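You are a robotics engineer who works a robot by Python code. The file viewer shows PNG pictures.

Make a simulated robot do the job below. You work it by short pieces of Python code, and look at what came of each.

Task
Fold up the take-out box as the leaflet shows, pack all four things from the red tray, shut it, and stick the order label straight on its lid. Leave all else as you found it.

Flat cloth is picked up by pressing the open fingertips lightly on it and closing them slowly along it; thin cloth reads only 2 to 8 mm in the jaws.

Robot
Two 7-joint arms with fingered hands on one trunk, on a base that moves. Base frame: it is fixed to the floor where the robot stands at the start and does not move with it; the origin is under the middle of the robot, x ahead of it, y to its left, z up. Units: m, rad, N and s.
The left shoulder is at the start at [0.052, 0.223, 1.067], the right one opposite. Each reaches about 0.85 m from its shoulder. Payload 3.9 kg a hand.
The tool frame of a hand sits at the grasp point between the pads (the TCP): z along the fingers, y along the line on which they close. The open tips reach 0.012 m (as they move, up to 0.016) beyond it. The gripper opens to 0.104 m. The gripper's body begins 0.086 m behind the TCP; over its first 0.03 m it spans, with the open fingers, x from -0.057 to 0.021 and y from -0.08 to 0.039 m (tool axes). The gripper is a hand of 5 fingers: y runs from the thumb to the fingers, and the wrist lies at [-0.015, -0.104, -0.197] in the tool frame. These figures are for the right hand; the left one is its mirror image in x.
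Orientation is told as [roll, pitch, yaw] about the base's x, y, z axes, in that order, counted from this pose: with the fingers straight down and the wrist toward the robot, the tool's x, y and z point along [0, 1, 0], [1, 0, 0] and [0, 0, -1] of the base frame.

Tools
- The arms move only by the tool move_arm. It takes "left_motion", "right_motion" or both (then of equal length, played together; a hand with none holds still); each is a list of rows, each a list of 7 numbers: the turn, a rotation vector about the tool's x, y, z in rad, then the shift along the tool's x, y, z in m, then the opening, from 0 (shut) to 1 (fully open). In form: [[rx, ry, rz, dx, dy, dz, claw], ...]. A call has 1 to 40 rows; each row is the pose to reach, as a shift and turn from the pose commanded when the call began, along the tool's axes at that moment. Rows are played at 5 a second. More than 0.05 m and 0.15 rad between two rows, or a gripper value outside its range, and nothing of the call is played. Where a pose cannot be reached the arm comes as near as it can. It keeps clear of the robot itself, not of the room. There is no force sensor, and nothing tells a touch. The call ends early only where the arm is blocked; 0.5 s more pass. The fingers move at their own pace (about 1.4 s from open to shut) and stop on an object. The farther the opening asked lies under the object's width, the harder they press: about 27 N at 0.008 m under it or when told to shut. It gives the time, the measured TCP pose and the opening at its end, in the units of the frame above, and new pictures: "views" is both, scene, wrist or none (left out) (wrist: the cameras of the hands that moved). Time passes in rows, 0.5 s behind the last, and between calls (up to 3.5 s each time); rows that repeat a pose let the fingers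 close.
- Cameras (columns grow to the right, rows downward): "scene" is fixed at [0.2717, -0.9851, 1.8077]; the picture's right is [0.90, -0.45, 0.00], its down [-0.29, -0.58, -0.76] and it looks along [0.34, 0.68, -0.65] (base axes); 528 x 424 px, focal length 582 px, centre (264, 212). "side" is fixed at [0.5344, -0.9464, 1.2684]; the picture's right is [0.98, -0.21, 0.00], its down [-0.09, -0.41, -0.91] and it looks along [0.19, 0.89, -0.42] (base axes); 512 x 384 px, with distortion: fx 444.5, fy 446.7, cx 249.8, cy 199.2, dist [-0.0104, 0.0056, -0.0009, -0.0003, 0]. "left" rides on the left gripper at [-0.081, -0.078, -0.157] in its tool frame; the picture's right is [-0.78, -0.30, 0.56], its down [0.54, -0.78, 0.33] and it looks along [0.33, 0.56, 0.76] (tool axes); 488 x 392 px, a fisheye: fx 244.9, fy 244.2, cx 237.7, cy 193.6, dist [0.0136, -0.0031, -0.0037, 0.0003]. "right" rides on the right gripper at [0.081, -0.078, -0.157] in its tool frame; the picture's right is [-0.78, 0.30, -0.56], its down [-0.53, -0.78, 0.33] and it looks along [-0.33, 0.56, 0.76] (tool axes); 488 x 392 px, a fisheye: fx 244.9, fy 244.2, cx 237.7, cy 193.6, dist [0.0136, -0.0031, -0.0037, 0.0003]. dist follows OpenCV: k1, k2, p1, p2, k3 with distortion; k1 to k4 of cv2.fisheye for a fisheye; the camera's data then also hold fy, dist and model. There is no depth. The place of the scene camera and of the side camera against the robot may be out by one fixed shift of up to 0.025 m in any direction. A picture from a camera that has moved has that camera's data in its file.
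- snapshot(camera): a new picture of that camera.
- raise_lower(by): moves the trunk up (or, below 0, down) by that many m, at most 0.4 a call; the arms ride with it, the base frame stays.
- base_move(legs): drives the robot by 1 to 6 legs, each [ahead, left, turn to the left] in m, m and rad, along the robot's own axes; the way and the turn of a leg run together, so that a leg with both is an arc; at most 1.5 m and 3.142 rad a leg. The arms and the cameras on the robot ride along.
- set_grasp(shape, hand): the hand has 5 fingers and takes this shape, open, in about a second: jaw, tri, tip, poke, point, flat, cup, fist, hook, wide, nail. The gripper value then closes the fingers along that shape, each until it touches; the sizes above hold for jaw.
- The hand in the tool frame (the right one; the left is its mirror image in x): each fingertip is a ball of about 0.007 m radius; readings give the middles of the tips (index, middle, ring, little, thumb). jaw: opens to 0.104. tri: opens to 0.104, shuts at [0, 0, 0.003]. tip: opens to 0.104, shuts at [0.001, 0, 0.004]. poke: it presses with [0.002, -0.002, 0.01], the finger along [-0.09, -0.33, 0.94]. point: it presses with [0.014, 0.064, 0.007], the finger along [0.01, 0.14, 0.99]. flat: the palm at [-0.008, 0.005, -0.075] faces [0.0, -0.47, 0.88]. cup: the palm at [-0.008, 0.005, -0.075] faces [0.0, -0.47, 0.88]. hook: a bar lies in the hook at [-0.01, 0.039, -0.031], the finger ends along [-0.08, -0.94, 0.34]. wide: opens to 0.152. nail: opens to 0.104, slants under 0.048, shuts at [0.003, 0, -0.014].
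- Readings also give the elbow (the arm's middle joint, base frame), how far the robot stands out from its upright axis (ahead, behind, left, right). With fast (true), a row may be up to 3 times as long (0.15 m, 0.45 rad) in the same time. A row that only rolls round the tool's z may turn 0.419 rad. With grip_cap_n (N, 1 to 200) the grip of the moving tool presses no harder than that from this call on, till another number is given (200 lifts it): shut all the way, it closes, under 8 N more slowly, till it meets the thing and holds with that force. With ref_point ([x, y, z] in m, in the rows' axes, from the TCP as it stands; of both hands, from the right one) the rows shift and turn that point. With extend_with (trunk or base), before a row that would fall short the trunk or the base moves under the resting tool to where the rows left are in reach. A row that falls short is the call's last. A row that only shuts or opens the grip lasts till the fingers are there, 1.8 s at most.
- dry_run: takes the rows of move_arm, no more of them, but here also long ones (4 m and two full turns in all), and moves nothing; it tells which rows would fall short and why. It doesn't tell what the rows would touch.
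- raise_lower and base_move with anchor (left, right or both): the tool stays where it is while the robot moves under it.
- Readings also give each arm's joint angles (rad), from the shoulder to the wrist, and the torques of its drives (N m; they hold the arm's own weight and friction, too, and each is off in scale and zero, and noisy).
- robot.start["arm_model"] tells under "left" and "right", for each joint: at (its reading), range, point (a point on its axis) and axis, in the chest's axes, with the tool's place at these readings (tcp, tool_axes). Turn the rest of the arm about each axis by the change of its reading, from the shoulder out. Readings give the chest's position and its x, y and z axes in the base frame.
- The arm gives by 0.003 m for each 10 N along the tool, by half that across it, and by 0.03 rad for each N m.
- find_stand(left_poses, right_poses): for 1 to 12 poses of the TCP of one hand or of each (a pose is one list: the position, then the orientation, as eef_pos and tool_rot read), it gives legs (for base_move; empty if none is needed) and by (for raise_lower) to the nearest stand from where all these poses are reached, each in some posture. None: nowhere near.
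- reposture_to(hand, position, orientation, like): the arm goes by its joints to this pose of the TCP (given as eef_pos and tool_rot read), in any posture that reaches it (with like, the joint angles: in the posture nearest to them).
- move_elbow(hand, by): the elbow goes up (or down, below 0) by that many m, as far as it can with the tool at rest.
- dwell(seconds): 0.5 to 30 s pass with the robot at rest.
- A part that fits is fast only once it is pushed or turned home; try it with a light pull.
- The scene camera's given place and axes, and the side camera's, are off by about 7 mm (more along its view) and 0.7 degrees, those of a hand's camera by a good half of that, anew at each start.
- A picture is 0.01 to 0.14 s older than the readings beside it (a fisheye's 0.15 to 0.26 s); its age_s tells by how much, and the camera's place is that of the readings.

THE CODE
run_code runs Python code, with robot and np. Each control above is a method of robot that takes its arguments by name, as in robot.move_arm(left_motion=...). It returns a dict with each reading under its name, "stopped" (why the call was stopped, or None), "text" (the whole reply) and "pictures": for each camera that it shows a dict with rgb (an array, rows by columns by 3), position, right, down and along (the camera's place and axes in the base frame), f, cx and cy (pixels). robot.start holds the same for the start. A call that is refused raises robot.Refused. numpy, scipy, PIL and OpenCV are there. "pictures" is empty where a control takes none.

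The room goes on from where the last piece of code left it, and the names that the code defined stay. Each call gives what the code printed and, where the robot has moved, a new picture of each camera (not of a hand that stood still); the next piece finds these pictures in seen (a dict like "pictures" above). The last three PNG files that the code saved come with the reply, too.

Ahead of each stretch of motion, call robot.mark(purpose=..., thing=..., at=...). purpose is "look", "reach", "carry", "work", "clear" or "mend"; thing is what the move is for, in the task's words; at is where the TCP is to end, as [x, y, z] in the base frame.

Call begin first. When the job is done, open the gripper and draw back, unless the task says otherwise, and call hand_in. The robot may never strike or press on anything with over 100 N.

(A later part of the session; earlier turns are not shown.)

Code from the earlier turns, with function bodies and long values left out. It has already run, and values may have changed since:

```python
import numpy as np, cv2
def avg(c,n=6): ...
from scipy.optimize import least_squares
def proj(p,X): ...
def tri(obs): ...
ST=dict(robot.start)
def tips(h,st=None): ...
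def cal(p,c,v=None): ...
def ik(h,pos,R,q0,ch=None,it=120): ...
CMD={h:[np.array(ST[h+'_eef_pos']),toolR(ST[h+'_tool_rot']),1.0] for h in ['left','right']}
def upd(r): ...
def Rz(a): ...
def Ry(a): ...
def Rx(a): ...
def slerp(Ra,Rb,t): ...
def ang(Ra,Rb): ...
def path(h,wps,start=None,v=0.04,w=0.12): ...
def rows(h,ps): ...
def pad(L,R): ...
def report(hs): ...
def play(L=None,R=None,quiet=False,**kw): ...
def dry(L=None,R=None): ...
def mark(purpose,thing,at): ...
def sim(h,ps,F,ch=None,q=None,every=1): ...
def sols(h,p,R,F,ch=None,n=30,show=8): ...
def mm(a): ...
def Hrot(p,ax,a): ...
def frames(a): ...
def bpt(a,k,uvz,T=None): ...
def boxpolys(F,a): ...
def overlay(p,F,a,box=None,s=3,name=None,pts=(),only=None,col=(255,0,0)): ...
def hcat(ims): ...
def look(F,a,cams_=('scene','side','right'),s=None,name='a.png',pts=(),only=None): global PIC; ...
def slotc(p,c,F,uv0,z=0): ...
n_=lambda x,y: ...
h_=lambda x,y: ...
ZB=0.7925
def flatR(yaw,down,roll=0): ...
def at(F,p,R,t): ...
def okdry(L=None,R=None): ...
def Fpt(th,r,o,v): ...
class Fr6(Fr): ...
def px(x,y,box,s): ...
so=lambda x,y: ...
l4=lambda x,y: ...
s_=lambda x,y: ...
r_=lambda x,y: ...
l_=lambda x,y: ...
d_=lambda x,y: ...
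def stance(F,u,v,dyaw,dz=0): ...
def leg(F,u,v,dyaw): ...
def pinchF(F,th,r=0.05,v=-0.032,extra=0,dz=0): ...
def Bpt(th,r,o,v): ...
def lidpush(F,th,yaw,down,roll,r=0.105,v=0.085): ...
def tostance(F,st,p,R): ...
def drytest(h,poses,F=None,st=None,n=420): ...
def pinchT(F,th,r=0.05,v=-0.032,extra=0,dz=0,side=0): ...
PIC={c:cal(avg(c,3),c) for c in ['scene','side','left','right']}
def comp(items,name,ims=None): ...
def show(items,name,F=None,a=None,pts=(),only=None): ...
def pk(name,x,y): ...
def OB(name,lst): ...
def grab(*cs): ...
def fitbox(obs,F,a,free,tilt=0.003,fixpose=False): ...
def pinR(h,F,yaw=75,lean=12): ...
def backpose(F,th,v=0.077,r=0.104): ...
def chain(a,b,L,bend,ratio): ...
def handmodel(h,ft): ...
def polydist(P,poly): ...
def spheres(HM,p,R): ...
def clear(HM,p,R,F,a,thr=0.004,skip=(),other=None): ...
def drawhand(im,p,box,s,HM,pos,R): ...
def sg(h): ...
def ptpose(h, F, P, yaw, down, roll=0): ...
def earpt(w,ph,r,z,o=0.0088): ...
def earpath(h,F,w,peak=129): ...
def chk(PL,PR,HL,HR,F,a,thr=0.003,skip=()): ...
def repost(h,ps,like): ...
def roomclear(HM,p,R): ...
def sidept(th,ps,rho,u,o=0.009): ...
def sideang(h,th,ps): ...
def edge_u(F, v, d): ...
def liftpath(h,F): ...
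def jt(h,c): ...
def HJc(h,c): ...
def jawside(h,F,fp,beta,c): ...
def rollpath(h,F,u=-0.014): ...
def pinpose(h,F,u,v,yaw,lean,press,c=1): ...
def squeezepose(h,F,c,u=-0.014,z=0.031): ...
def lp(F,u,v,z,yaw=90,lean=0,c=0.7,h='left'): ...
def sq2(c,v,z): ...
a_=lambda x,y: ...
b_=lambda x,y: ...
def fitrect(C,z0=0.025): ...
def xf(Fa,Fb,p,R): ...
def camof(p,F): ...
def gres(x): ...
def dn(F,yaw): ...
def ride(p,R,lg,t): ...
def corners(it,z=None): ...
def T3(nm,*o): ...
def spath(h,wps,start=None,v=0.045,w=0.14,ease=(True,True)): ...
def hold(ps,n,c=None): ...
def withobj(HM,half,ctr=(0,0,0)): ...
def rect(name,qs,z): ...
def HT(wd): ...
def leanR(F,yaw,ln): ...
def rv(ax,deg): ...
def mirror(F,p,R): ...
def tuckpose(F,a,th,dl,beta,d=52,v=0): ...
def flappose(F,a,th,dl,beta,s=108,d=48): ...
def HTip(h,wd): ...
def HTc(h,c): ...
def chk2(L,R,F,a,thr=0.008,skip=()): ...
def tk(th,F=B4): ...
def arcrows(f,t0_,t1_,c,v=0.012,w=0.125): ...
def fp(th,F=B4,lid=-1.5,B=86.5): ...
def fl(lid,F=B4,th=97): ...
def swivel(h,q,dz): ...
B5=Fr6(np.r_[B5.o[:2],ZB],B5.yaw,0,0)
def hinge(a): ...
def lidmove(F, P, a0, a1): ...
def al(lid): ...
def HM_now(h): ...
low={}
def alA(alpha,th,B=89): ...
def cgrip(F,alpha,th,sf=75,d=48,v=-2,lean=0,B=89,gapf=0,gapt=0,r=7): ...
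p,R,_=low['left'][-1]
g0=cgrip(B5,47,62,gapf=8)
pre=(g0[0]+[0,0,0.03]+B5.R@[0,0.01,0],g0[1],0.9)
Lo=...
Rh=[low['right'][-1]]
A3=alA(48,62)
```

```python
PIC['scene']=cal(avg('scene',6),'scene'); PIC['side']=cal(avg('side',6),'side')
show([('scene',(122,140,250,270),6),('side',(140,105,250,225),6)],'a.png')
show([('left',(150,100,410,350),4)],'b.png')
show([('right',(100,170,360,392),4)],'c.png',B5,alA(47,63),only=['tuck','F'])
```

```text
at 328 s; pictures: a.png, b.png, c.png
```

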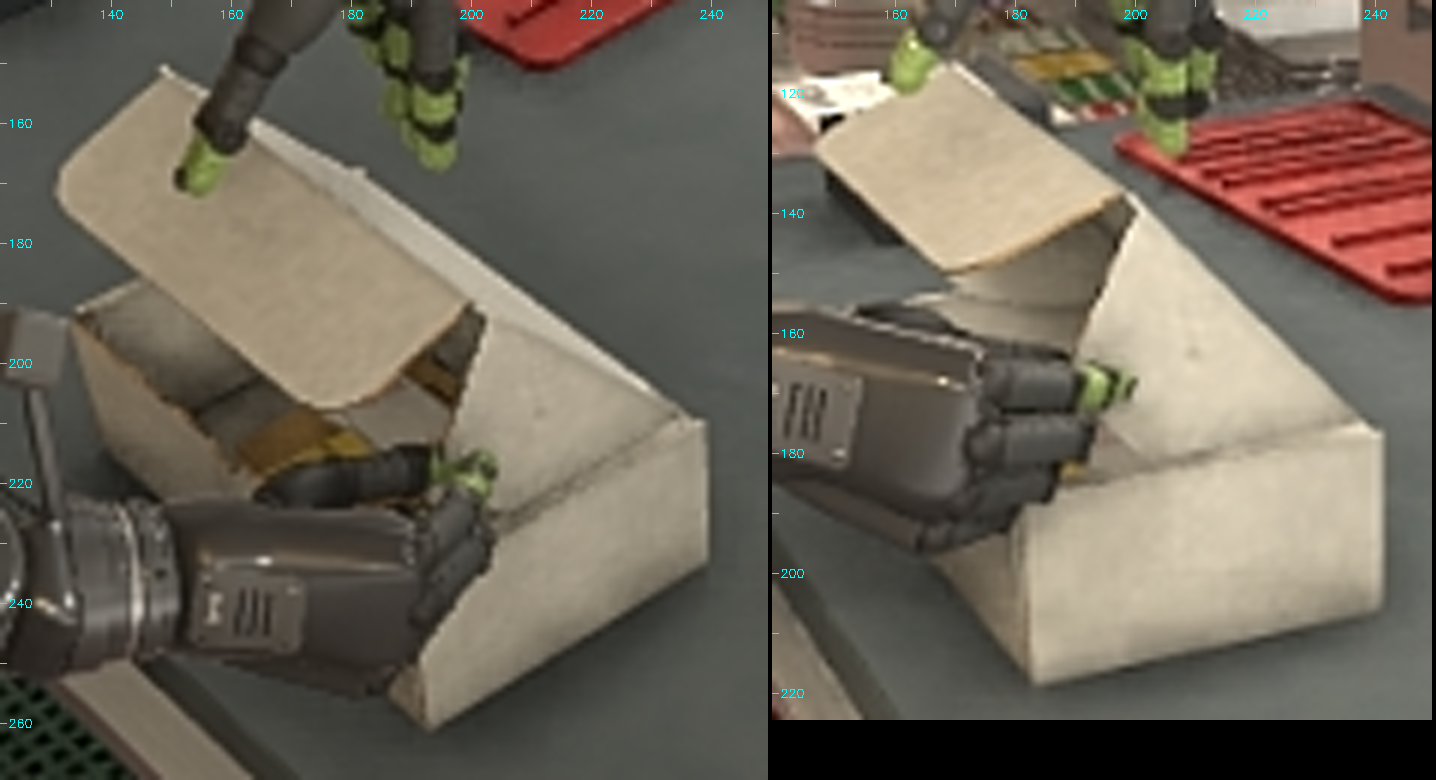

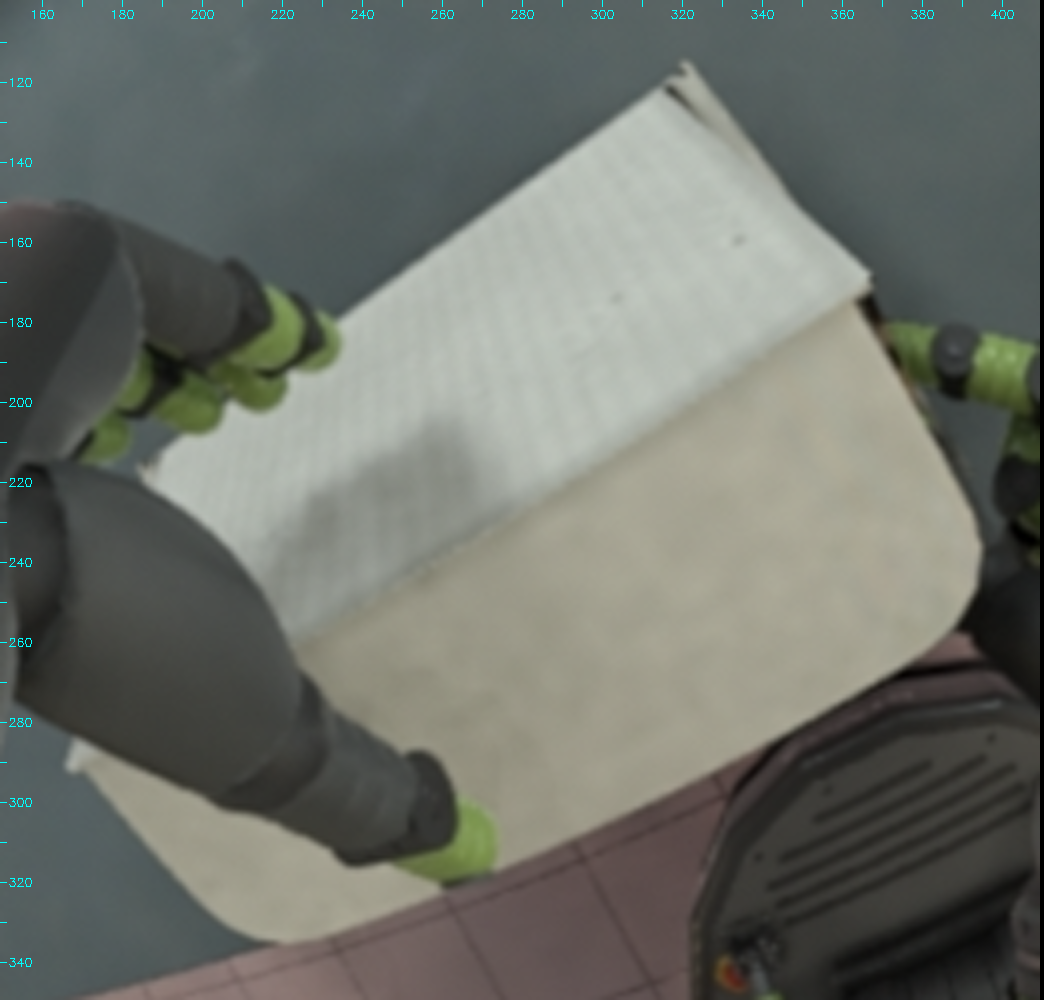

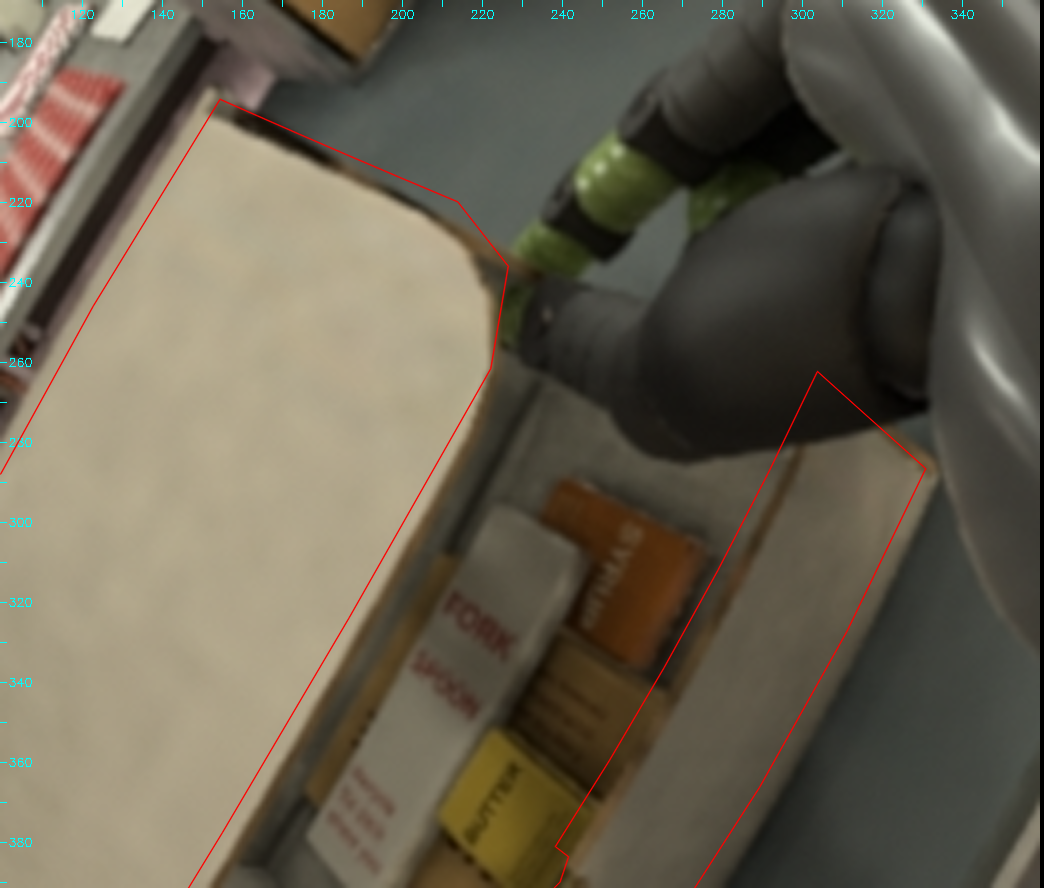

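```python
obs=OB('a.png',[('SR',(-76,-119,-2),430,732),('SR',(76,-119,-2),708,562),('SR',(-76,-119,-2),1033,686),('SR',(76,-119,-2),1383,609),('SR',(76,-198,-2),1382,431),('SR',(76,-198,-2),706,421),('SL',(-76,198,-2),76,307),('F',(-153,116,0),74,324)])+OB('b.png',[('SR',(76,-198,-2),688,60),('SL',(76,198,-2),137,470)])+OB('c.png',[('F',(-74.5,-116,-2),936,470)])
B6,A4=fitbox(obs,B5,alA(47,63),['F'],tilt=0.0005); B6=Fr6(np.r_[B6.o[:2],ZB],B6.yaw,0,0); print(B5.l(B6.o),np.degrees(B6.yaw-B5.yaw))
def T6(nm,*o):
    X,r=tri([pk(*x) for x in o]); print(nm,B6.l(X).round(4),np.round(r,1).tolist()); return B6.l(X)
a_=T6('tuck crease R',('a.png',466,303),('a.png',1122,195),('b.png',853,298),('c.png',208,112))
b_=T6('lid corner L',('a.png',162,66),('a.png',950,62),('b.png',68,770))
def linefit(obs,x0):   # line along v: (u,z,du/dv)
    def res(x):
        r=[]
        for p,uv in obs:
            V=np.linspace(-.13,.13,521); P=proj(p,B6.w(np.c_[x[0]+x[2]*V,V,x[1]+0*V])); d=np.linalg.norm(P-uv,axis=1); i=min(max(d.argmin(),1),519); t=P[i+1]-P[i-1]; t/=np.linalg.norm(t); e=uv-P[i]; r.append(t[0]*e[1]-t[1]*e[0])
        return np.r_[r,x[2]*20]
    s=least_squares(res,[*x0,0],x_scale=[.01,.01,.01],diff_step=None); print(s.x.round(4),s.fun.round(1)); return s.x
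tipl=linefit([pk('b.png',350,928),pk('b.png',600,832),pk('b.png',900,668),pk('c.png',470,455),pk('c.png',215,880),pk('a.png',100,245),pk('a.png',270,385),pk('a.png',850,183),pk('a.png',920,250)],[-0.095,0.163])
ftop=linefit([pk('c.png',790,470),pk('c.png',700,650),pk('a.png',110,358),pk('a.png',210,455)],[-0.08,0.078])
print('model',bpt(alA(47,63),'tuck',(298,0,-2)).round(4),bpt(alA(47,63),'tuck',(372,0,-1.2)).round(4),hinge(alA(47,63)).round(4))
```

```text
pose in table frame [0.1282 0.0382 0.0002] yaw deg 1.5 roll,pitch [-0.  0.] {'F': 86.4}
 res [0.5 0.4 0.2 0.1 0.2 0.2 1.3 0.5 0.8 0.9 0.8]
[-0.00411066  0.00238265  0.        ] 1.2558678803904084
tuck crease R [-0.0242 -0.1014  0.1842] [[0.5, 0.4], [-0.5, -0.2], [-0.7, 0.1], [-0.5, -0.2]]
lid corner L [-0.0203  0.1096  0.1861] [[-0.1, 0.0], [-0.3, -0.2], [0.1, -1.1]]
[-0.0917  0.1603  0.018 ] [-0.  -0.9  0.8 -0.9  0.7 -0.2 -0.1  0.9  1.   0.4]
[-0.1219  0.1448  0.0139] [ 0.3 -0.3  0.7 -0.7  0.3]
model [-0.0228  0.      0.184 ] [-0.0937  0.      0.1628] [0.0764 0.     0.077 ]
at 328 s; pictures: none, as the robot has not moved
```

```python
G=lambda alpha,th,**k: cgrip(B6,alpha,th,v=0,**k)
g0=G(47,66,gapf=7)
L1=path('left',[(g0[0]+[0,0,0.01],g0[1],g0[2],0.02),(*g0,0.01)])
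p,R,_=CMD['right']; Rpk=dn(B6,65); park=(B6.w([-0.17,-0.23,0.14]),Rpk,0.1)
R1=[(p,R,0)]*(len(L1)-1)+[(p,R,0.2)]*2+[(p+B6.R@[-0.016,-0.002,0.001],R,0.22),(p+B6.R@[-0.036,-0.008,0.002],R,0.22)]
n0=len(R1)+2
R1+=spath('right',[(B6.w([-0.11,-0.17,0.128]),slerp(R,Rpk,0.25),0.2),park],start=R1[-1],v=0.04,ease=(False,True))
L1+=[L1[-1]]*(n0-len(L1))
seq=[(45,67,5),(42.5,69,2),(40,72,0),(37.5,76,0),(35.5,81,0),(34.5,87,0),(34,92,0),(33.5,97,0),(33.5,100,0)]
AA=[alA(47,66)]*len(L1)+[alA(a,t) for a,t,g in seq]
L1+=[G(a,t,gapf=g) for a,t,g in seq]
print(len(L1),len(R1))
sk=[a+':'+b for a in('flR','lid','tuck') for b in('indexT','thumbT','middleT','ringT')]
La_,Ra_=pad(L1,R1)
for i,(l,r) in enumerate(zip(La_,Ra_)):
    a=AA[min(i,len(AA)-1)]; c1=clear(HJc('left',l[2]),l[0],l[1],B6,a,0.006,sk,other=(HTc('right',r[2]),r[0],r[1])); c2=clear(HTc('right',r[2]),r[0],r[1],B6,a,0.005,sk)
    if c1 or c2: print(i,c1,c2)
sim('right',R1,B6,every=5); print(okdry(L1,R1))
```

```text
17 26
0 e0.000 [ 0.26  0.28 -0.78  1.96 -0.82 -1.31  2.59] tcp [-0.037 -0.11   0.112] wr [-0.252 -0.069  0.156] el [-0.454 -0.28   0.073]
5 e0.000 [ 0.18  0.33 -0.79  2.08 -0.86 -1.35  2.59] tcp [-0.073 -0.118  0.114] wr [-0.288 -0.077  0.158] el [-0.481 -0.294  0.071]
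10 e0.000 [ 0.18  0.99 -0.78  2.3  -0.55 -0.89  2.41] tcp [-0.112 -0.172  0.128] wr [-0.322 -0.228  0.179] el [-0.507 -0.468  0.192]
15 e0.000 [ 0.48  1.41 -0.95  2.25 -0.19 -0.28  2.  ] tcp [-0.139 -0.203  0.135] wr [-0.297 -0.33   0.229] el [-0.511 -0.523  0.324]
20 e0.000 [ 1.56  1.44 -1.82  2.12  1.85 -0.44 -0.31] tcp [-0.16  -0.225  0.139] wr [-0.243 -0.363  0.295] el [-0.487 -0.525  0.372]
25 e0.000 [ 1.66  1.28 -1.78  2.05  1.84 -0.85 -0.55] tcp [-0.17 -0.23  0.14] wr [-0.201 -0.331  0.337] el [-0.438 -0.514  0.382]
True
at 328 s; pictures: scene, side
```

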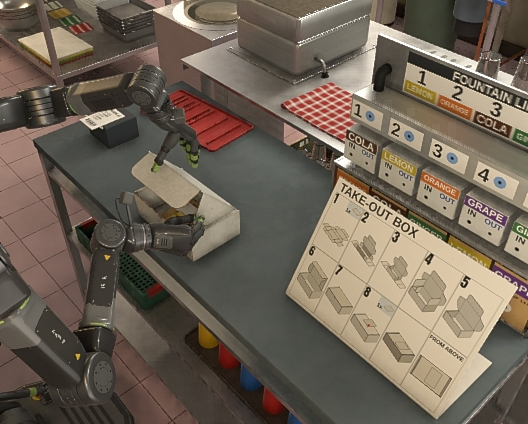

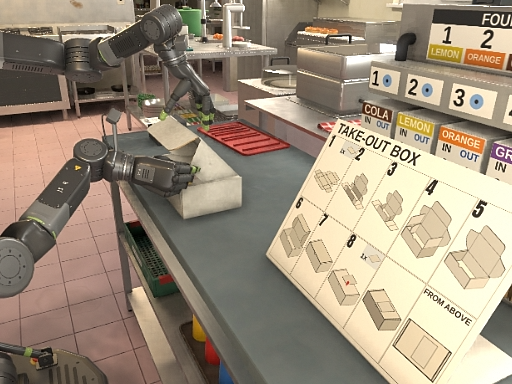

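```python
R1=R1[:n0-2]; Rmid=slerp(R,dn(B6,15),0.2)
R1+=spath('right',[(B6.w([-0.11,-0.155,0.122]),slerp(R,Rmid,0.5),0.2),(B6.w([-0.15,-0.205,0.125]),Rmid,0.1)],start=R1[-1],v=0.035,ease=(False,True))
print(len(R1))
if okdry(L1,R1):
    mark('work','lid and its tuck',L1[-1][0]); play(L1,R1,grip_cap_n=200)
    print(B6.l(tips('left')).round(4)); A4=alA(33.5,100); print('plan',bpt(A4,'lid',(228,0,-9.4)).round(4),bpt(A4,'tuck',(346,0,-9.4)).round(4))
    grab(); show([('scene',(125,140,255,270),5),('side',(145,115,260,230),6)],'a.png',B6,A4,only=['tuck','lid','SR','F'])
    show([('left',(140,80,460,392),3)],'b.png',B6,A4,only=['tuck','lid','SR','F'])
```

```text
11
left pos [0.5922 0.1133 0.9173] err mm [-0.8 -1.6  0.2] rot err [-0.001 -0.001 -0.001] w 0.0834 q [ 1.22  0.29 -1.33  1.74  0.48 -1.61  1.35]
right pos [ 0.5321 -0.1173  0.9162] err mm [-0.3 -0.9 -1.3] rot err [ 0.005 -0.     0.   ] w 0.0101 q [-0.04  0.9  -0.64  2.44 -0.55 -1.2   2.46]
[[ 0.0207 -0.0074  0.1252]
 [ 0.0205  0.01    0.1259]
 [ 0.0177  0.0257  0.13  ]
 [ 0.0122  0.0414  0.1415]
 [-0.0738 -0.0016  0.1162]]
plan [0.0185 0.     0.1254] [-0.0714  0.      0.1163]
at 333 s; pictures: scene, right, left, side, a.png, b.png
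```

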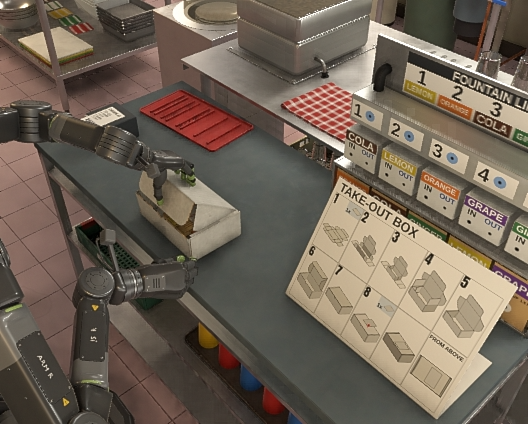

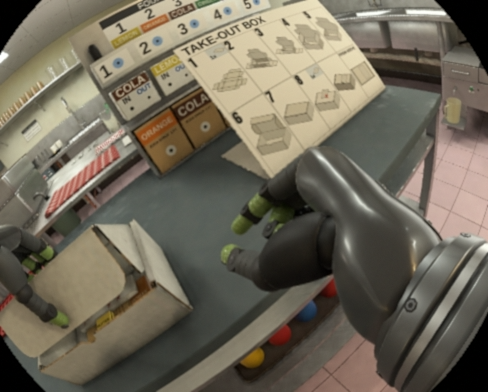

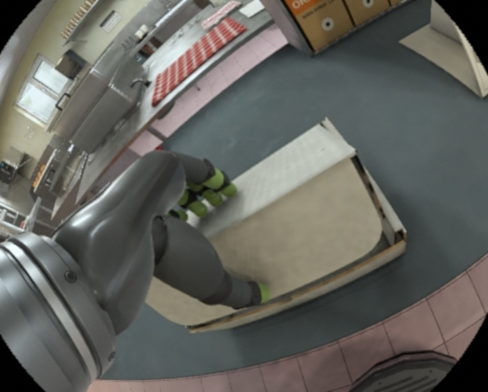

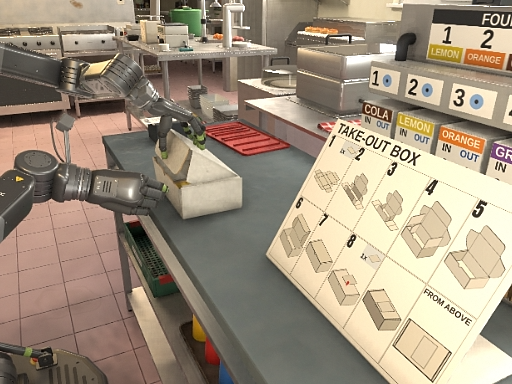

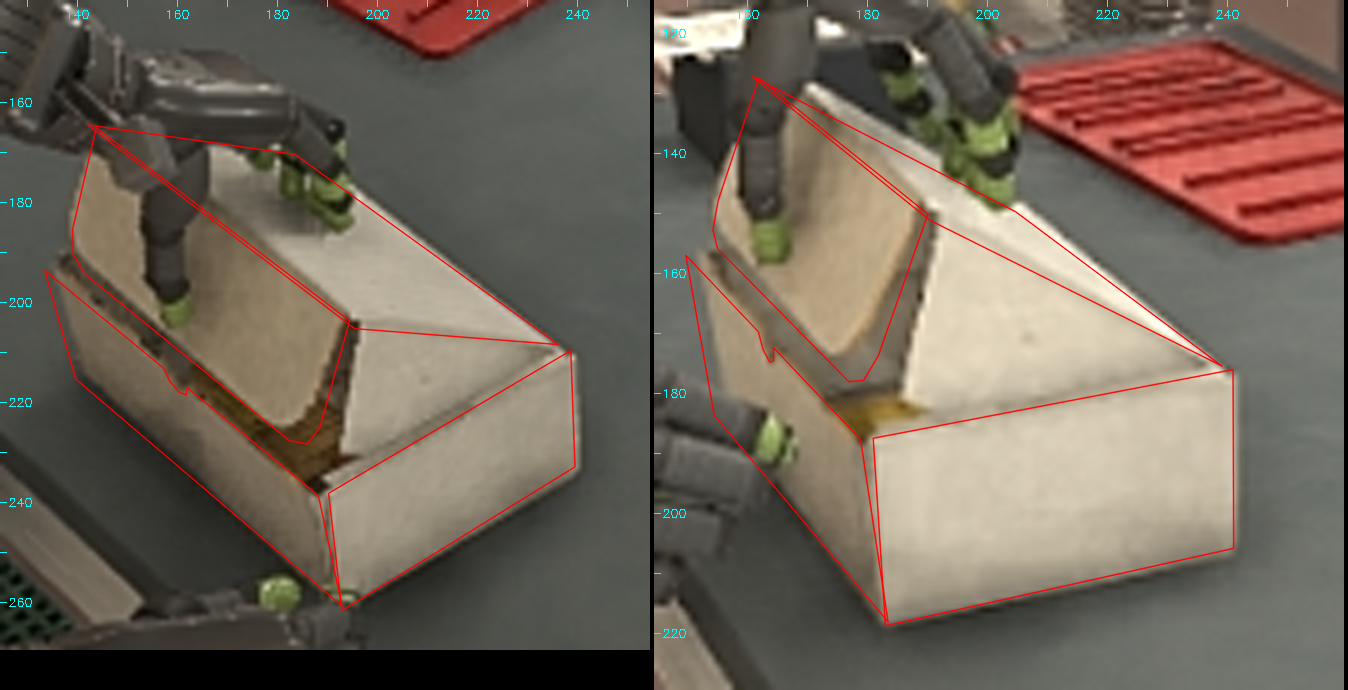

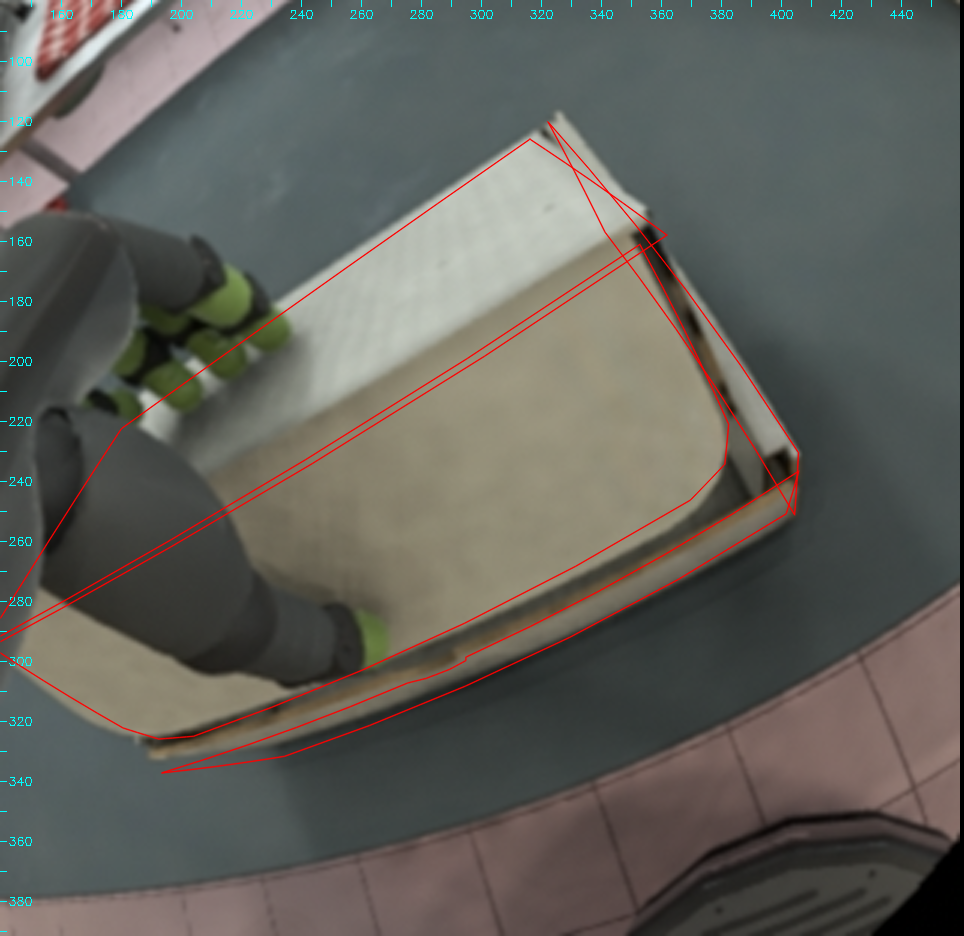

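```python
PIC['scene']=cal(avg('scene',6),'scene'); PIC['side']=cal(avg('side',6),'side')
show([('scene',(125,160,250,270),6),('side',(140,120,250,225),6)],'a.png')
show([('left',(140,105,420,345),4)],'b.png')
show([('right',(0,210,200,392),5)],'c.png')
```

```text
at 333 s; pictures: a.png, b.png, c.png
```

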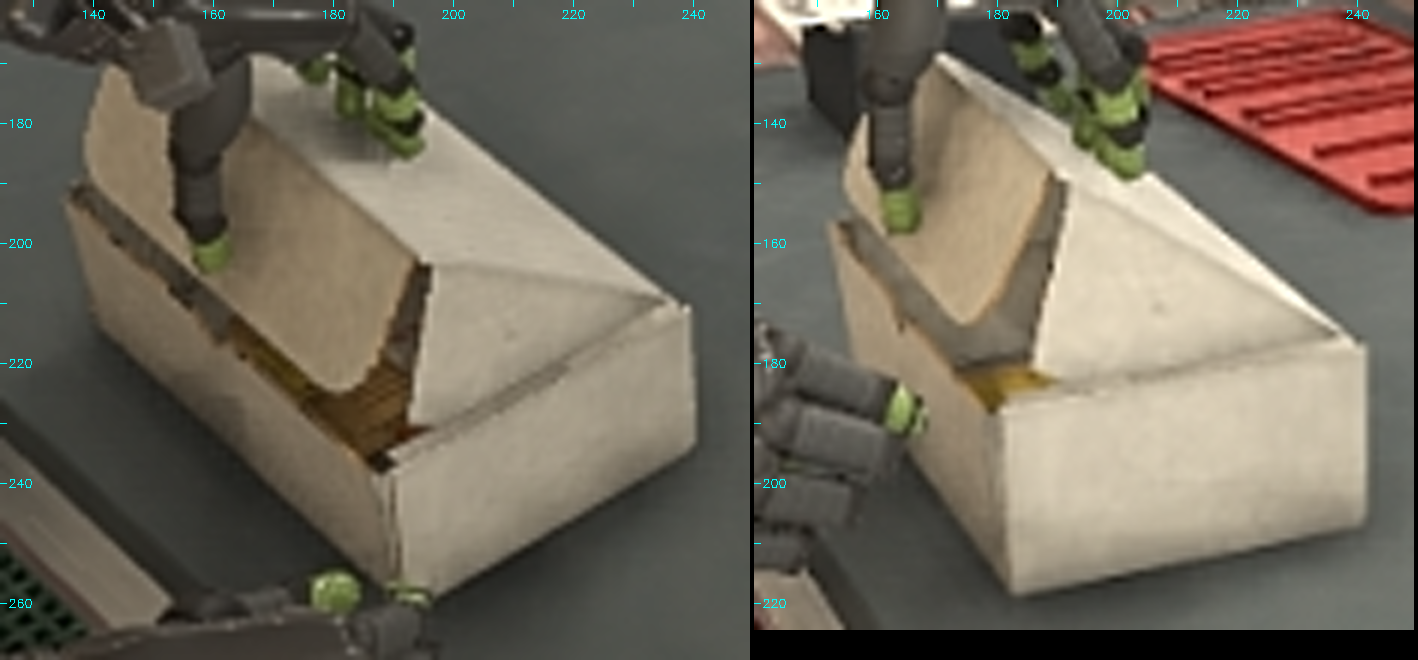

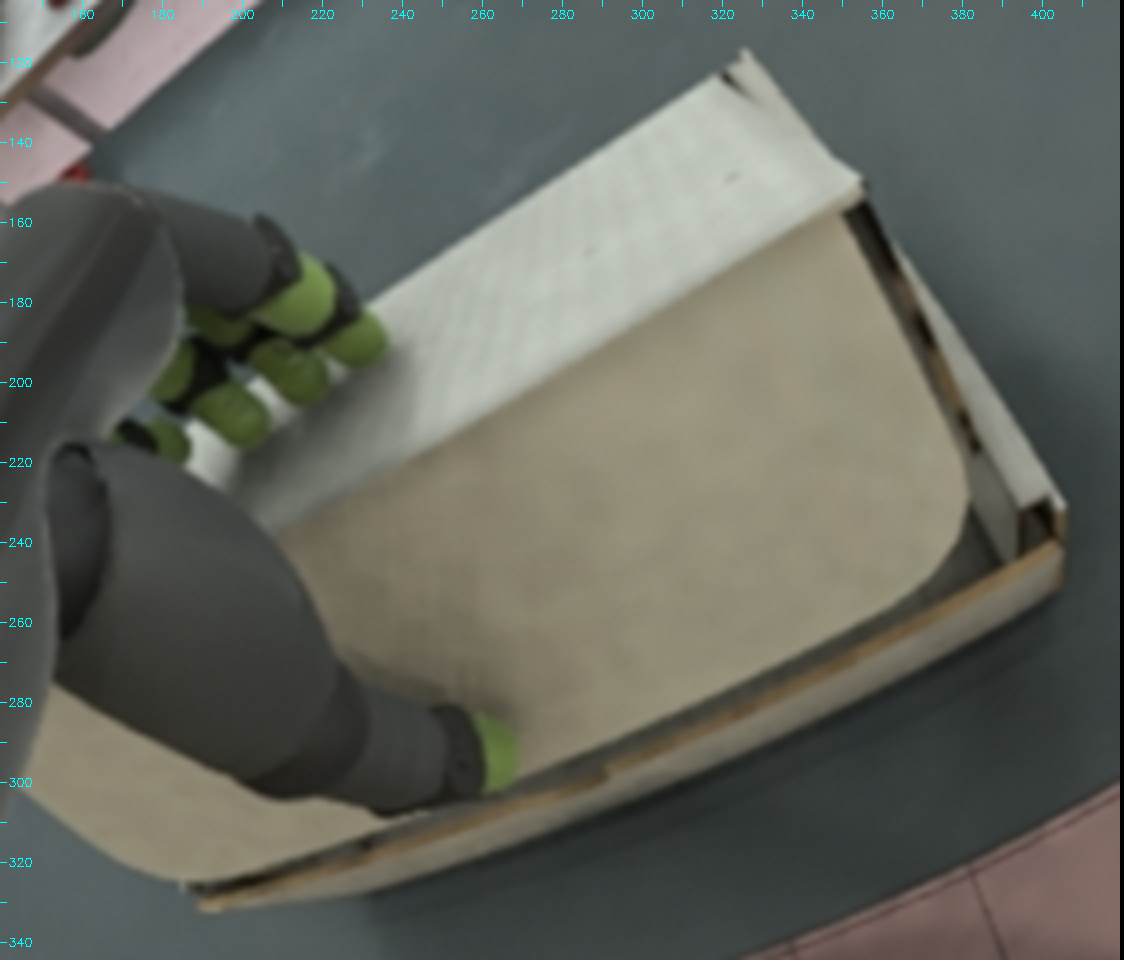

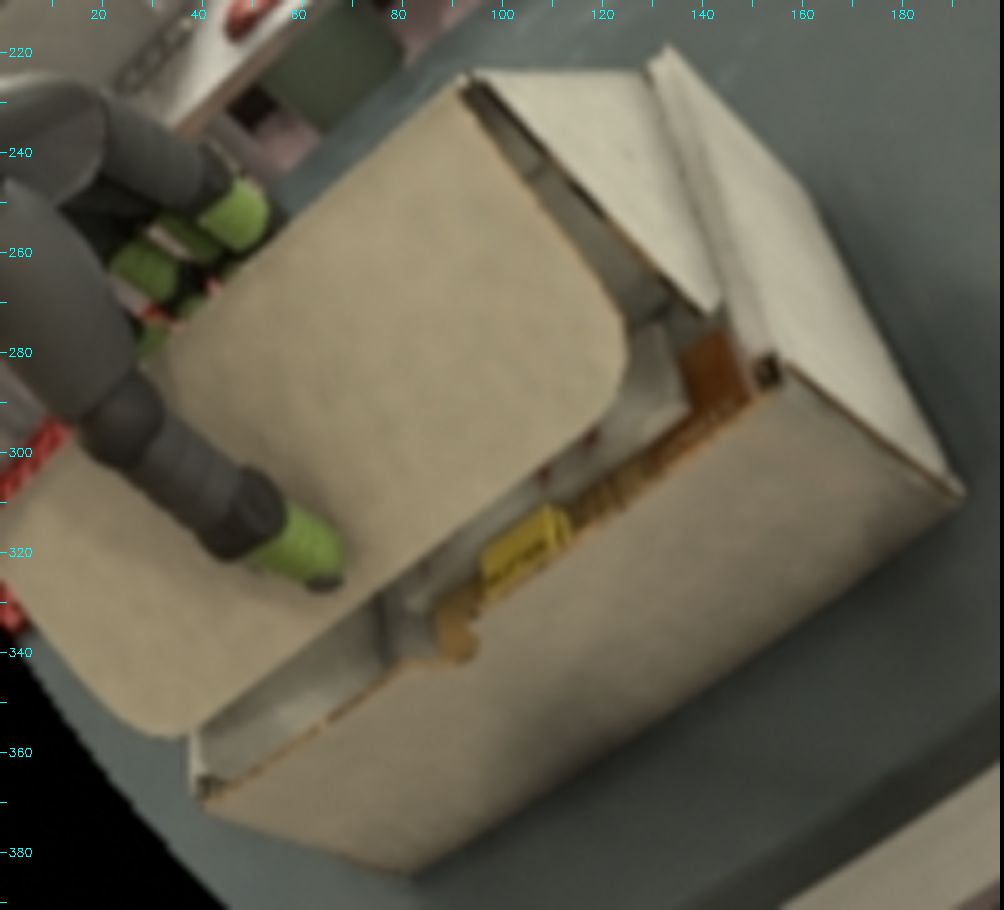

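```python
obs=OB('a.png',[('SR',(76,-119,-2),697,442),('SR',(-76,-119,-2),1014,596),('SR',(76,-119,-2),1366,523),('SR',(76,-198,-2),1367,346),('SR',(76,-198,-2),691,308),('SL',(-76,198,-2),70,186),('F',(-153,116,-1),66,204),('F',(-153,-116,-1),378,474),('tuck',(298,-103,-1),416,261),('tuck',(298,-103,-1),1053,174)])+OB('b.png',[('SR',(76,-198,-2),746,47),('F',(-153,-116,-1),1060,545),('F',(-153,116,-1),200,905),('tuck',(298,-103,-1),839,208)])+OB('c.png',[('SR',(76,-198,-2),668,45),('F',(-74.5,-116,-2),964,494),('F',(-74.5,116,-2),412,877),('F',(-153,116,-1),204,806),('F',(-153,-116,-1),782,387),('tuck',(298,-103,-1),459,88)])
B7,A4=fitbox(obs,B6,alA(35,92,87),['F','lid','B'],tilt=0.0005); B7=Fr6(np.r_[B7.o[:2],ZB],B7.yaw,0,0); print(B6.l(B7.o),np.degrees(B7.yaw-B6.yaw))
B6_=B6; B6=B7
tipl=linefit([pk('b.png',260,870),pk('b.png',600,748),pk('b.png',850,626),pk('c.png',220,717),pk('c.png',550,456),pk('a.png',120,218),pk('a.png',290,368),pk('a.png',870,227),pk('a.png',930,300)],[-0.08,0.095])
ftop=linefit([pk('b.png',300,879),pk('b.png',700,728),pk('b.png',950,603),pk('c.png',300,737),pk('c.png',700,440),pk('a.png',110,245),pk('a.png',330,432)],[-0.08,0.078])
T6('crease R',('a.png',416,261),('a.png',1053,174),('b.png',839,208),('c.png',459,88))
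print('hinge',hinge(A4).round(4),B7.l(tips('left')).round(4))
```

```text
Traceback (most recent call last):
  File "code149", line 2, in <module>
    obs=OB('a.png',[('SR',(76,-119,-2),697,442),('SR',(-76,-119,-2),1014,596),('SR',(76,-119,-2),1366,523),('SR',(76,-198,-2),1367,346),('SR',(76,-198,-2),691,308),('SL',(-76,198,-2),70,186),('F',(-153,116,-1),66,204),('F',(-153,-116,-1),378,474),('tuck',(298,-103,-1),416,261),('tuck',(298,-103,-1),1053,174)])+OB('b.png',[('SR',(76,-198,-2),746,47),('F',(-153,-116,-1),1060,545),('F',(-153,116,-1),200,905),('tuck',(298,-103,-1),839,208)])+OB('c.png',[('SR',(76,-198,-2),668,45),('F',(-74.5,-116,-2),964,494),('F',(-74.5,116,-2),412,877),('F',(-153,116,-1),204,806),('F',(-153,-116,-1),782,387),('tuck',(298,-103,-1),459,88)])
        ~~^^^^^^^^^^^^^^^^^^^^^^^^^^^^^^^^^^^^^^^^^^^^^^^^^^^^^^^^^^^^^^^^^^^^^^^^^^^^^^^^^^^^^^^^^^^^^^^^^^^^^^^^^^^^^^^^^^^^^^^^^^^^^^^^^^^^^^^^^^^^^^^^^^^^^^^^^^^^^^^^^^^^^^^^^^^^^^^^^^^^^^^^^^^^^^^^^^^^^^^^^^^^^^^^^^^^^^^^^^^^^^^^^^^^^^^^^^^^^^^^^^^^^^^^^^^^^^^^^^^^^^^^^^^^^^^^^^^^^^^^^^^^^^^^^^^^^^^^^^^^^
  File "code33", line 14, in OB
    def OB(name,lst): return [(pk(name,x,y)[0],k,q,pk(name,x,y)[1]) for k,q,x,y in lst]
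                               ~~^^^^^^^^^^
  File "code33", line 13, in pk
    if x0<=x<x1: return p,px(x-x0,y,box,s)
                          ~~^^^^^^^^^^^^^^
  File "code22", line 17, in px
    def px(x,y,box,s): return c2((x+.5,y+.5),box,s)
                              ~~^^^^^^^^^^^^^^^^^^^
TypeError: 'dict' object is not callable
at 333 s; pictures: none, as the robot has not moved
```

```python
def c2(px,box,s): return np.array([(px[0])/s+box[0]-.5,(px[1])/s+box[1]-.5])
obs=OB('a.png',[('SR',(76,-119,-2),697,442),('SR',(-76,-119,-2),1014,596),('SR',(76,-119,-2),1366,523),('SR',(76,-198,-2),1367,346),('SR',(76,-198,-2),691,308),('SL',(-76,198,-2),70,186),('F',(-153,116,-1),66,204),('F',(-153,-116,-1),378,474),('tuck',(298,-103,-1),416,261),('tuck',(298,-103,-1),1053,174)])+OB('b.png',[('SR',(76,-198,-2),746,47),('F',(-153,-116,-1),1060,545),('F',(-153,116,-1),200,905),('tuck',(298,-103,-1),839,208)])+OB('c.png',[('SR',(76,-198,-2),668,45),('F',(-74.5,-116,-2),964,494),('F',(-74.5,116,-2),412,877),('F',(-153,116,-1),204,806),('F',(-153,-116,-1),782,387),('tuck',(298,-103,-1),459,88)])
B7,A4=fitbox(obs,B6,alA(35,92,87),['F','lid','B'],tilt=0.0005); B7=Fr6(np.r_[B7.o[:2],ZB],B7.yaw,0,0); print(B6.l(B7.o),np.degrees(B7.yaw-B6.yaw))
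B6_=B6; B6=B7
tipl=linefit([pk('b.png',260,870),pk('b.png',600,748),pk('b.png',850,626),pk('c.png',220,717),pk('c.png',550,456),pk('a.png',120,218),pk('a.png',290,368),pk('a.png',870,227),pk('a.png',930,300)],[-0.08,0.095])
ftop=linefit([pk('b.png',300,879),pk('b.png',700,728),pk('b.png',950,603),pk('c.png',300,737),pk('c.png',700,440),pk('a.png',110,245),pk('a.png',330,432)],[-0.08,0.078])
T6('crease R',('a.png',416,261),('a.png',1053,174),('b.png',839,208),('c.png',459,88))
print('hinge',hinge(A4).round(4),B7.l(tips('left')).round(4))
```

```text
pose in table frame [ 0.1323  0.0375 -0.0003] yaw deg -0.7 roll,pitch [-0.1 -0.2] {'F': 84.9, 'lid': 55.3, 'B': 89.4}
 res [0.8 0.3 0.4 0.3 0.2 0.4 1.5 0.7 1.1 0.8 1.5 0.6 1.9 1.2 1.3 1.7 1.7 0.8
 1.9 1.1]
[ 0.00410526 -0.00080065  0.        ] -2.221476369516765
[-0.08    0.0964 -0.0042] [ 0.6 -0.4  0.2 -0.5  0.7 -0.7 -0.7  0.2 -0.2 -0.1]
[-0.0802  0.0748 -0.0035] [ 0.3  0.1 -0.3 -0.1  0.2 -0.9  0.3 -0.1]
crease R [-0.0443 -0.1031  0.1601] [[-0.0, -0.6], [0.3, 0.0], [1.3, 2.6], [0.5, -0.5]]
hinge [0.0758 0.     0.077 ] [[ 0.0168 -0.0059  0.1252]
 [ 0.016   0.0115  0.1259]
 [ 0.0126  0.0271  0.13  ]
 [ 0.0065  0.0424  0.1415]
 [-0.0778 -0.0038  0.1162]]
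at 333 s; pictures: none, as the robot has not moved
```

```python
def lidturn(F,p,R,deg,hu=0.077):
    H=F.w([hu,0,0.077]); Q=rv(F.R[:,1],-deg); return H+Q@(p-H),Q@R
p,R,c=CMD['left']; print(c)
L=[(*lidturn(B7,p,R,0.5),c-0.05),(*lidturn(B7,p,R,1.0),c-0.10),(*lidturn(B7,p,R,1.0),c-0.10)]
play(L); print(B7.l(tips('left')).round(4))
def look3(F,A,only=('tuck','lid','SR','F')):
    grab(); show([('scene',(125,160,250,270),6),('side',(140,120,250,225),6)],'a.png',F,A,only=list(only))
    show([('left',(140,105,420,345),4)],'b.png'); show([('right',(0,210,200,392),5)],'c.png')
look3(B7,{**alA(33,100),'F':85})
```

```text
0.7240865034031023
left pos [0.5918 0.113  0.9164] err mm [-0.4 -1.7  1.1] rot err [ 0.005  0.    -0.001] w 0.0828 q [ 1.22  0.29 -1.34  1.76  0.46 -1.6   1.35]
[[ 0.0164 -0.0061  0.1252]
 [ 0.0155  0.0112  0.1259]
 [ 0.0112  0.0269  0.1286]
 [ 0.0057  0.0421  0.1415]
 [-0.0769 -0.0037  0.1142]]
at 333 s; pictures: scene, side, a.png, b.png, c.png
```

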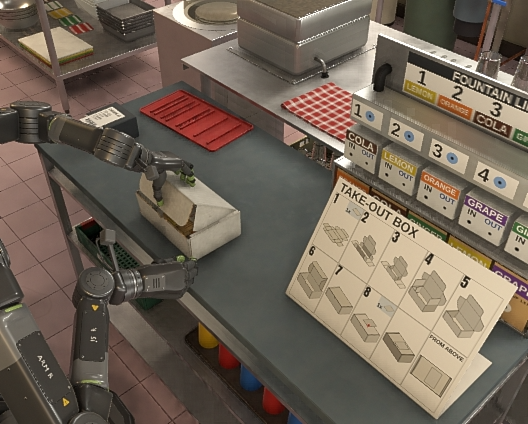

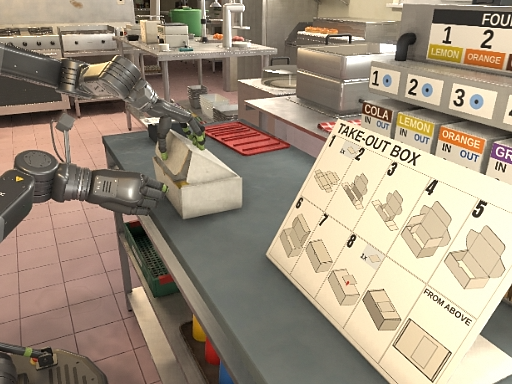

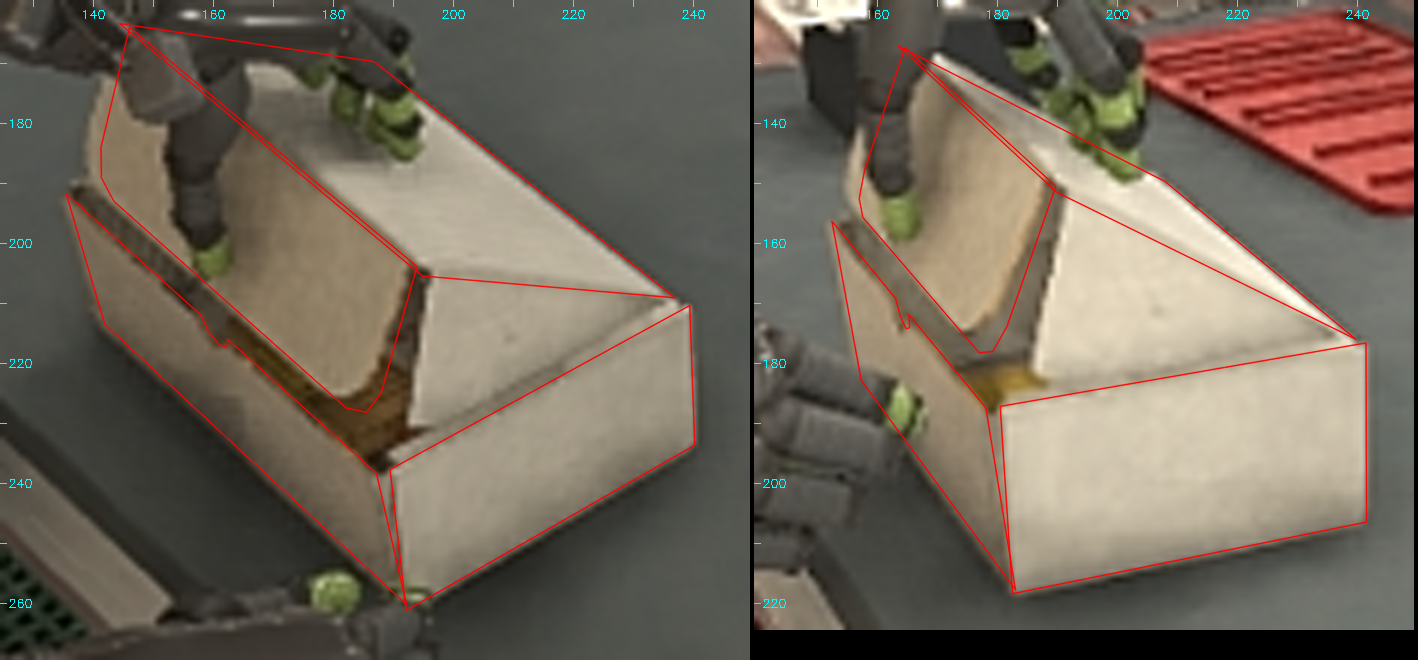

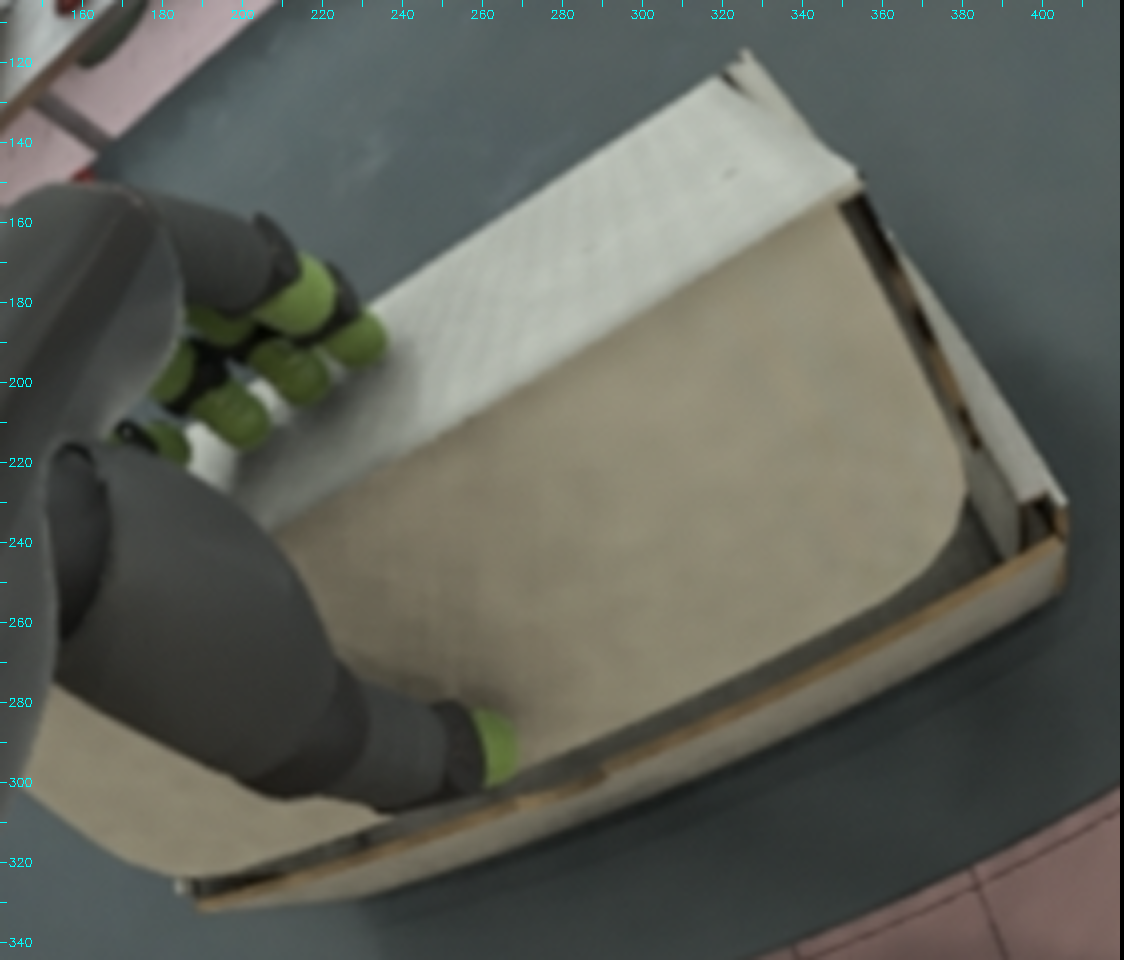

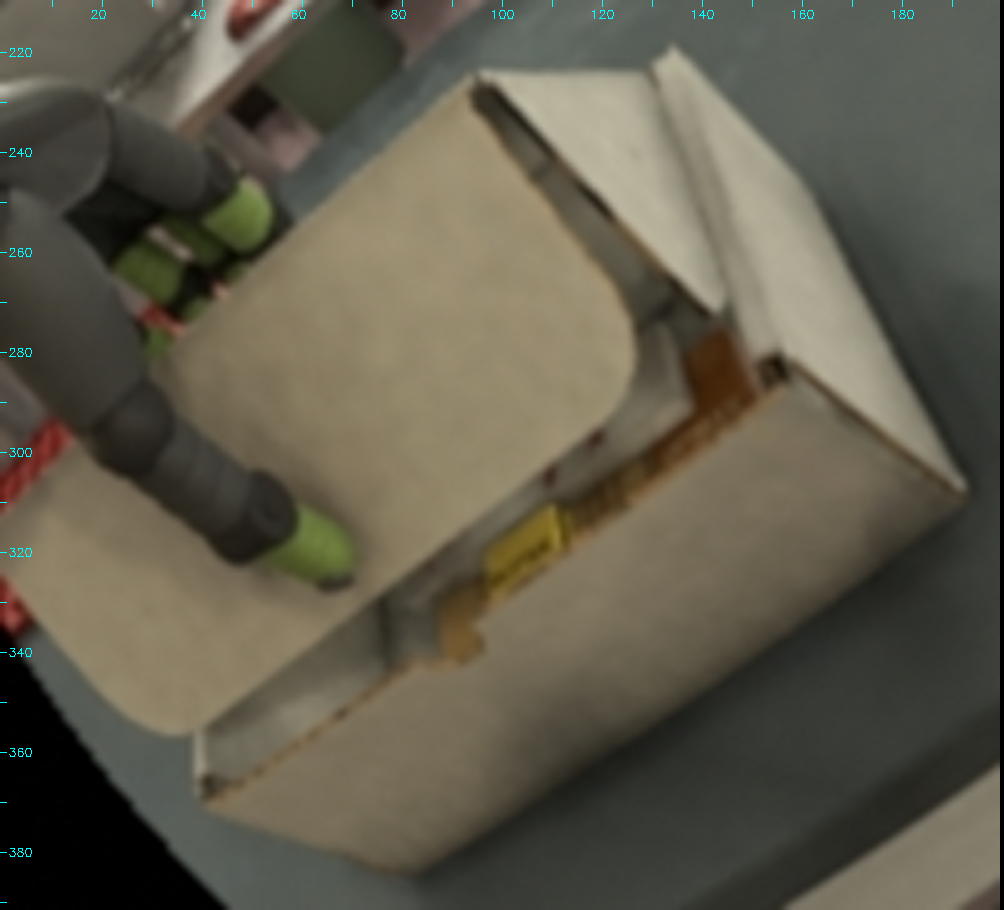

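```python
tipl=linefit([pk('b.png',260,864),pk('b.png',600,742),pk('b.png',850,620),pk('c.png',224,717),pk('c.png',556,457)],[-0.08,0.095])
ftop=linefit([pk('b.png',300,879),pk('b.png',700,728),pk('b.png',950,603),pk('c.png',304,737),pk('c.png',703,440)],[-0.08,0.078])
A4={**alA(34.5,96,88),'F':85}
HR=HTip('right',0.002); HL=HM_now('left')
def mind(HM,p,R,F,a,panels):
    X=F.l(spheres(HM,p,R))*1000; T=frames(a); best=(99,'')
    k=clear(HM,p,R,F,a,thr=0.03); return {kk:v for kk,v in k.items() if kk.split(':')[0] in panels and v<7}
for yaw in (60,70):
  for u in (0.092,0.096):
    p=B7.w([u,-0.045,0.058]); R=dn(B7,yaw); q,e,pts_=ik('right',p,R,[0.9,0.5,-0.7,1,1,-1.2,0])
    print(yaw,u,'e%.3f'%e,q.round(2),round(np.linalg.norm(pts_[5]-pts_[1]),3),mind(HR,p,R,B7,A4,('B','lid')),{k:v for k,v in clear(HR,p,R,B7,A4,0.0,other=(HL,*CMD['left'][:2])).items() if 'hand' in k})
```

```text
[-0.0817  0.0968  0.0017] [ 0.6 -0.5  0.  -0.7  0.6  0. ]
[-0.083   0.0767  0.0008] [ 0.2  0.1 -0.2 -0.5  0.4  0. ]
60 0.092 e0.000 [ 1.16  0.1  -0.79  0.71  1.16 -1.14 -0.74] 0.604 {'B:thumbM': -11, 'B:thumbT': -10, 'lid:thumbM': -10, 'lid:thumbT': -9} {}
60 0.096 e0.000 [ 1.17  0.09 -0.79  0.67  1.16 -1.13 -0.77] 0.608 {'B:thumbM': -7, 'B:thumbT': -6, 'lid:thumbM': -7, 'lid:thumbT': -6} {}
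70 0.092 e0.000 [ 1.23  0.04 -0.76  0.49  1.25 -1.19 -1.04] 0.621 {'B:thumbM': -7, 'B:thumbT': -6, 'lid:thumbM': -7, 'lid:thumbT': -6} {}
70 0.096 e0.000 [ 1.26  0.01 -0.76  0.42  1.26 -1.19 -1.08] 0.625 {'B:thumbM': -3, 'B:thumbT': -2, 'lid:thumbM': -3, 'lid:thumbT': -2} {}
at 333 s; pictures: none, as the robot has not moved
```

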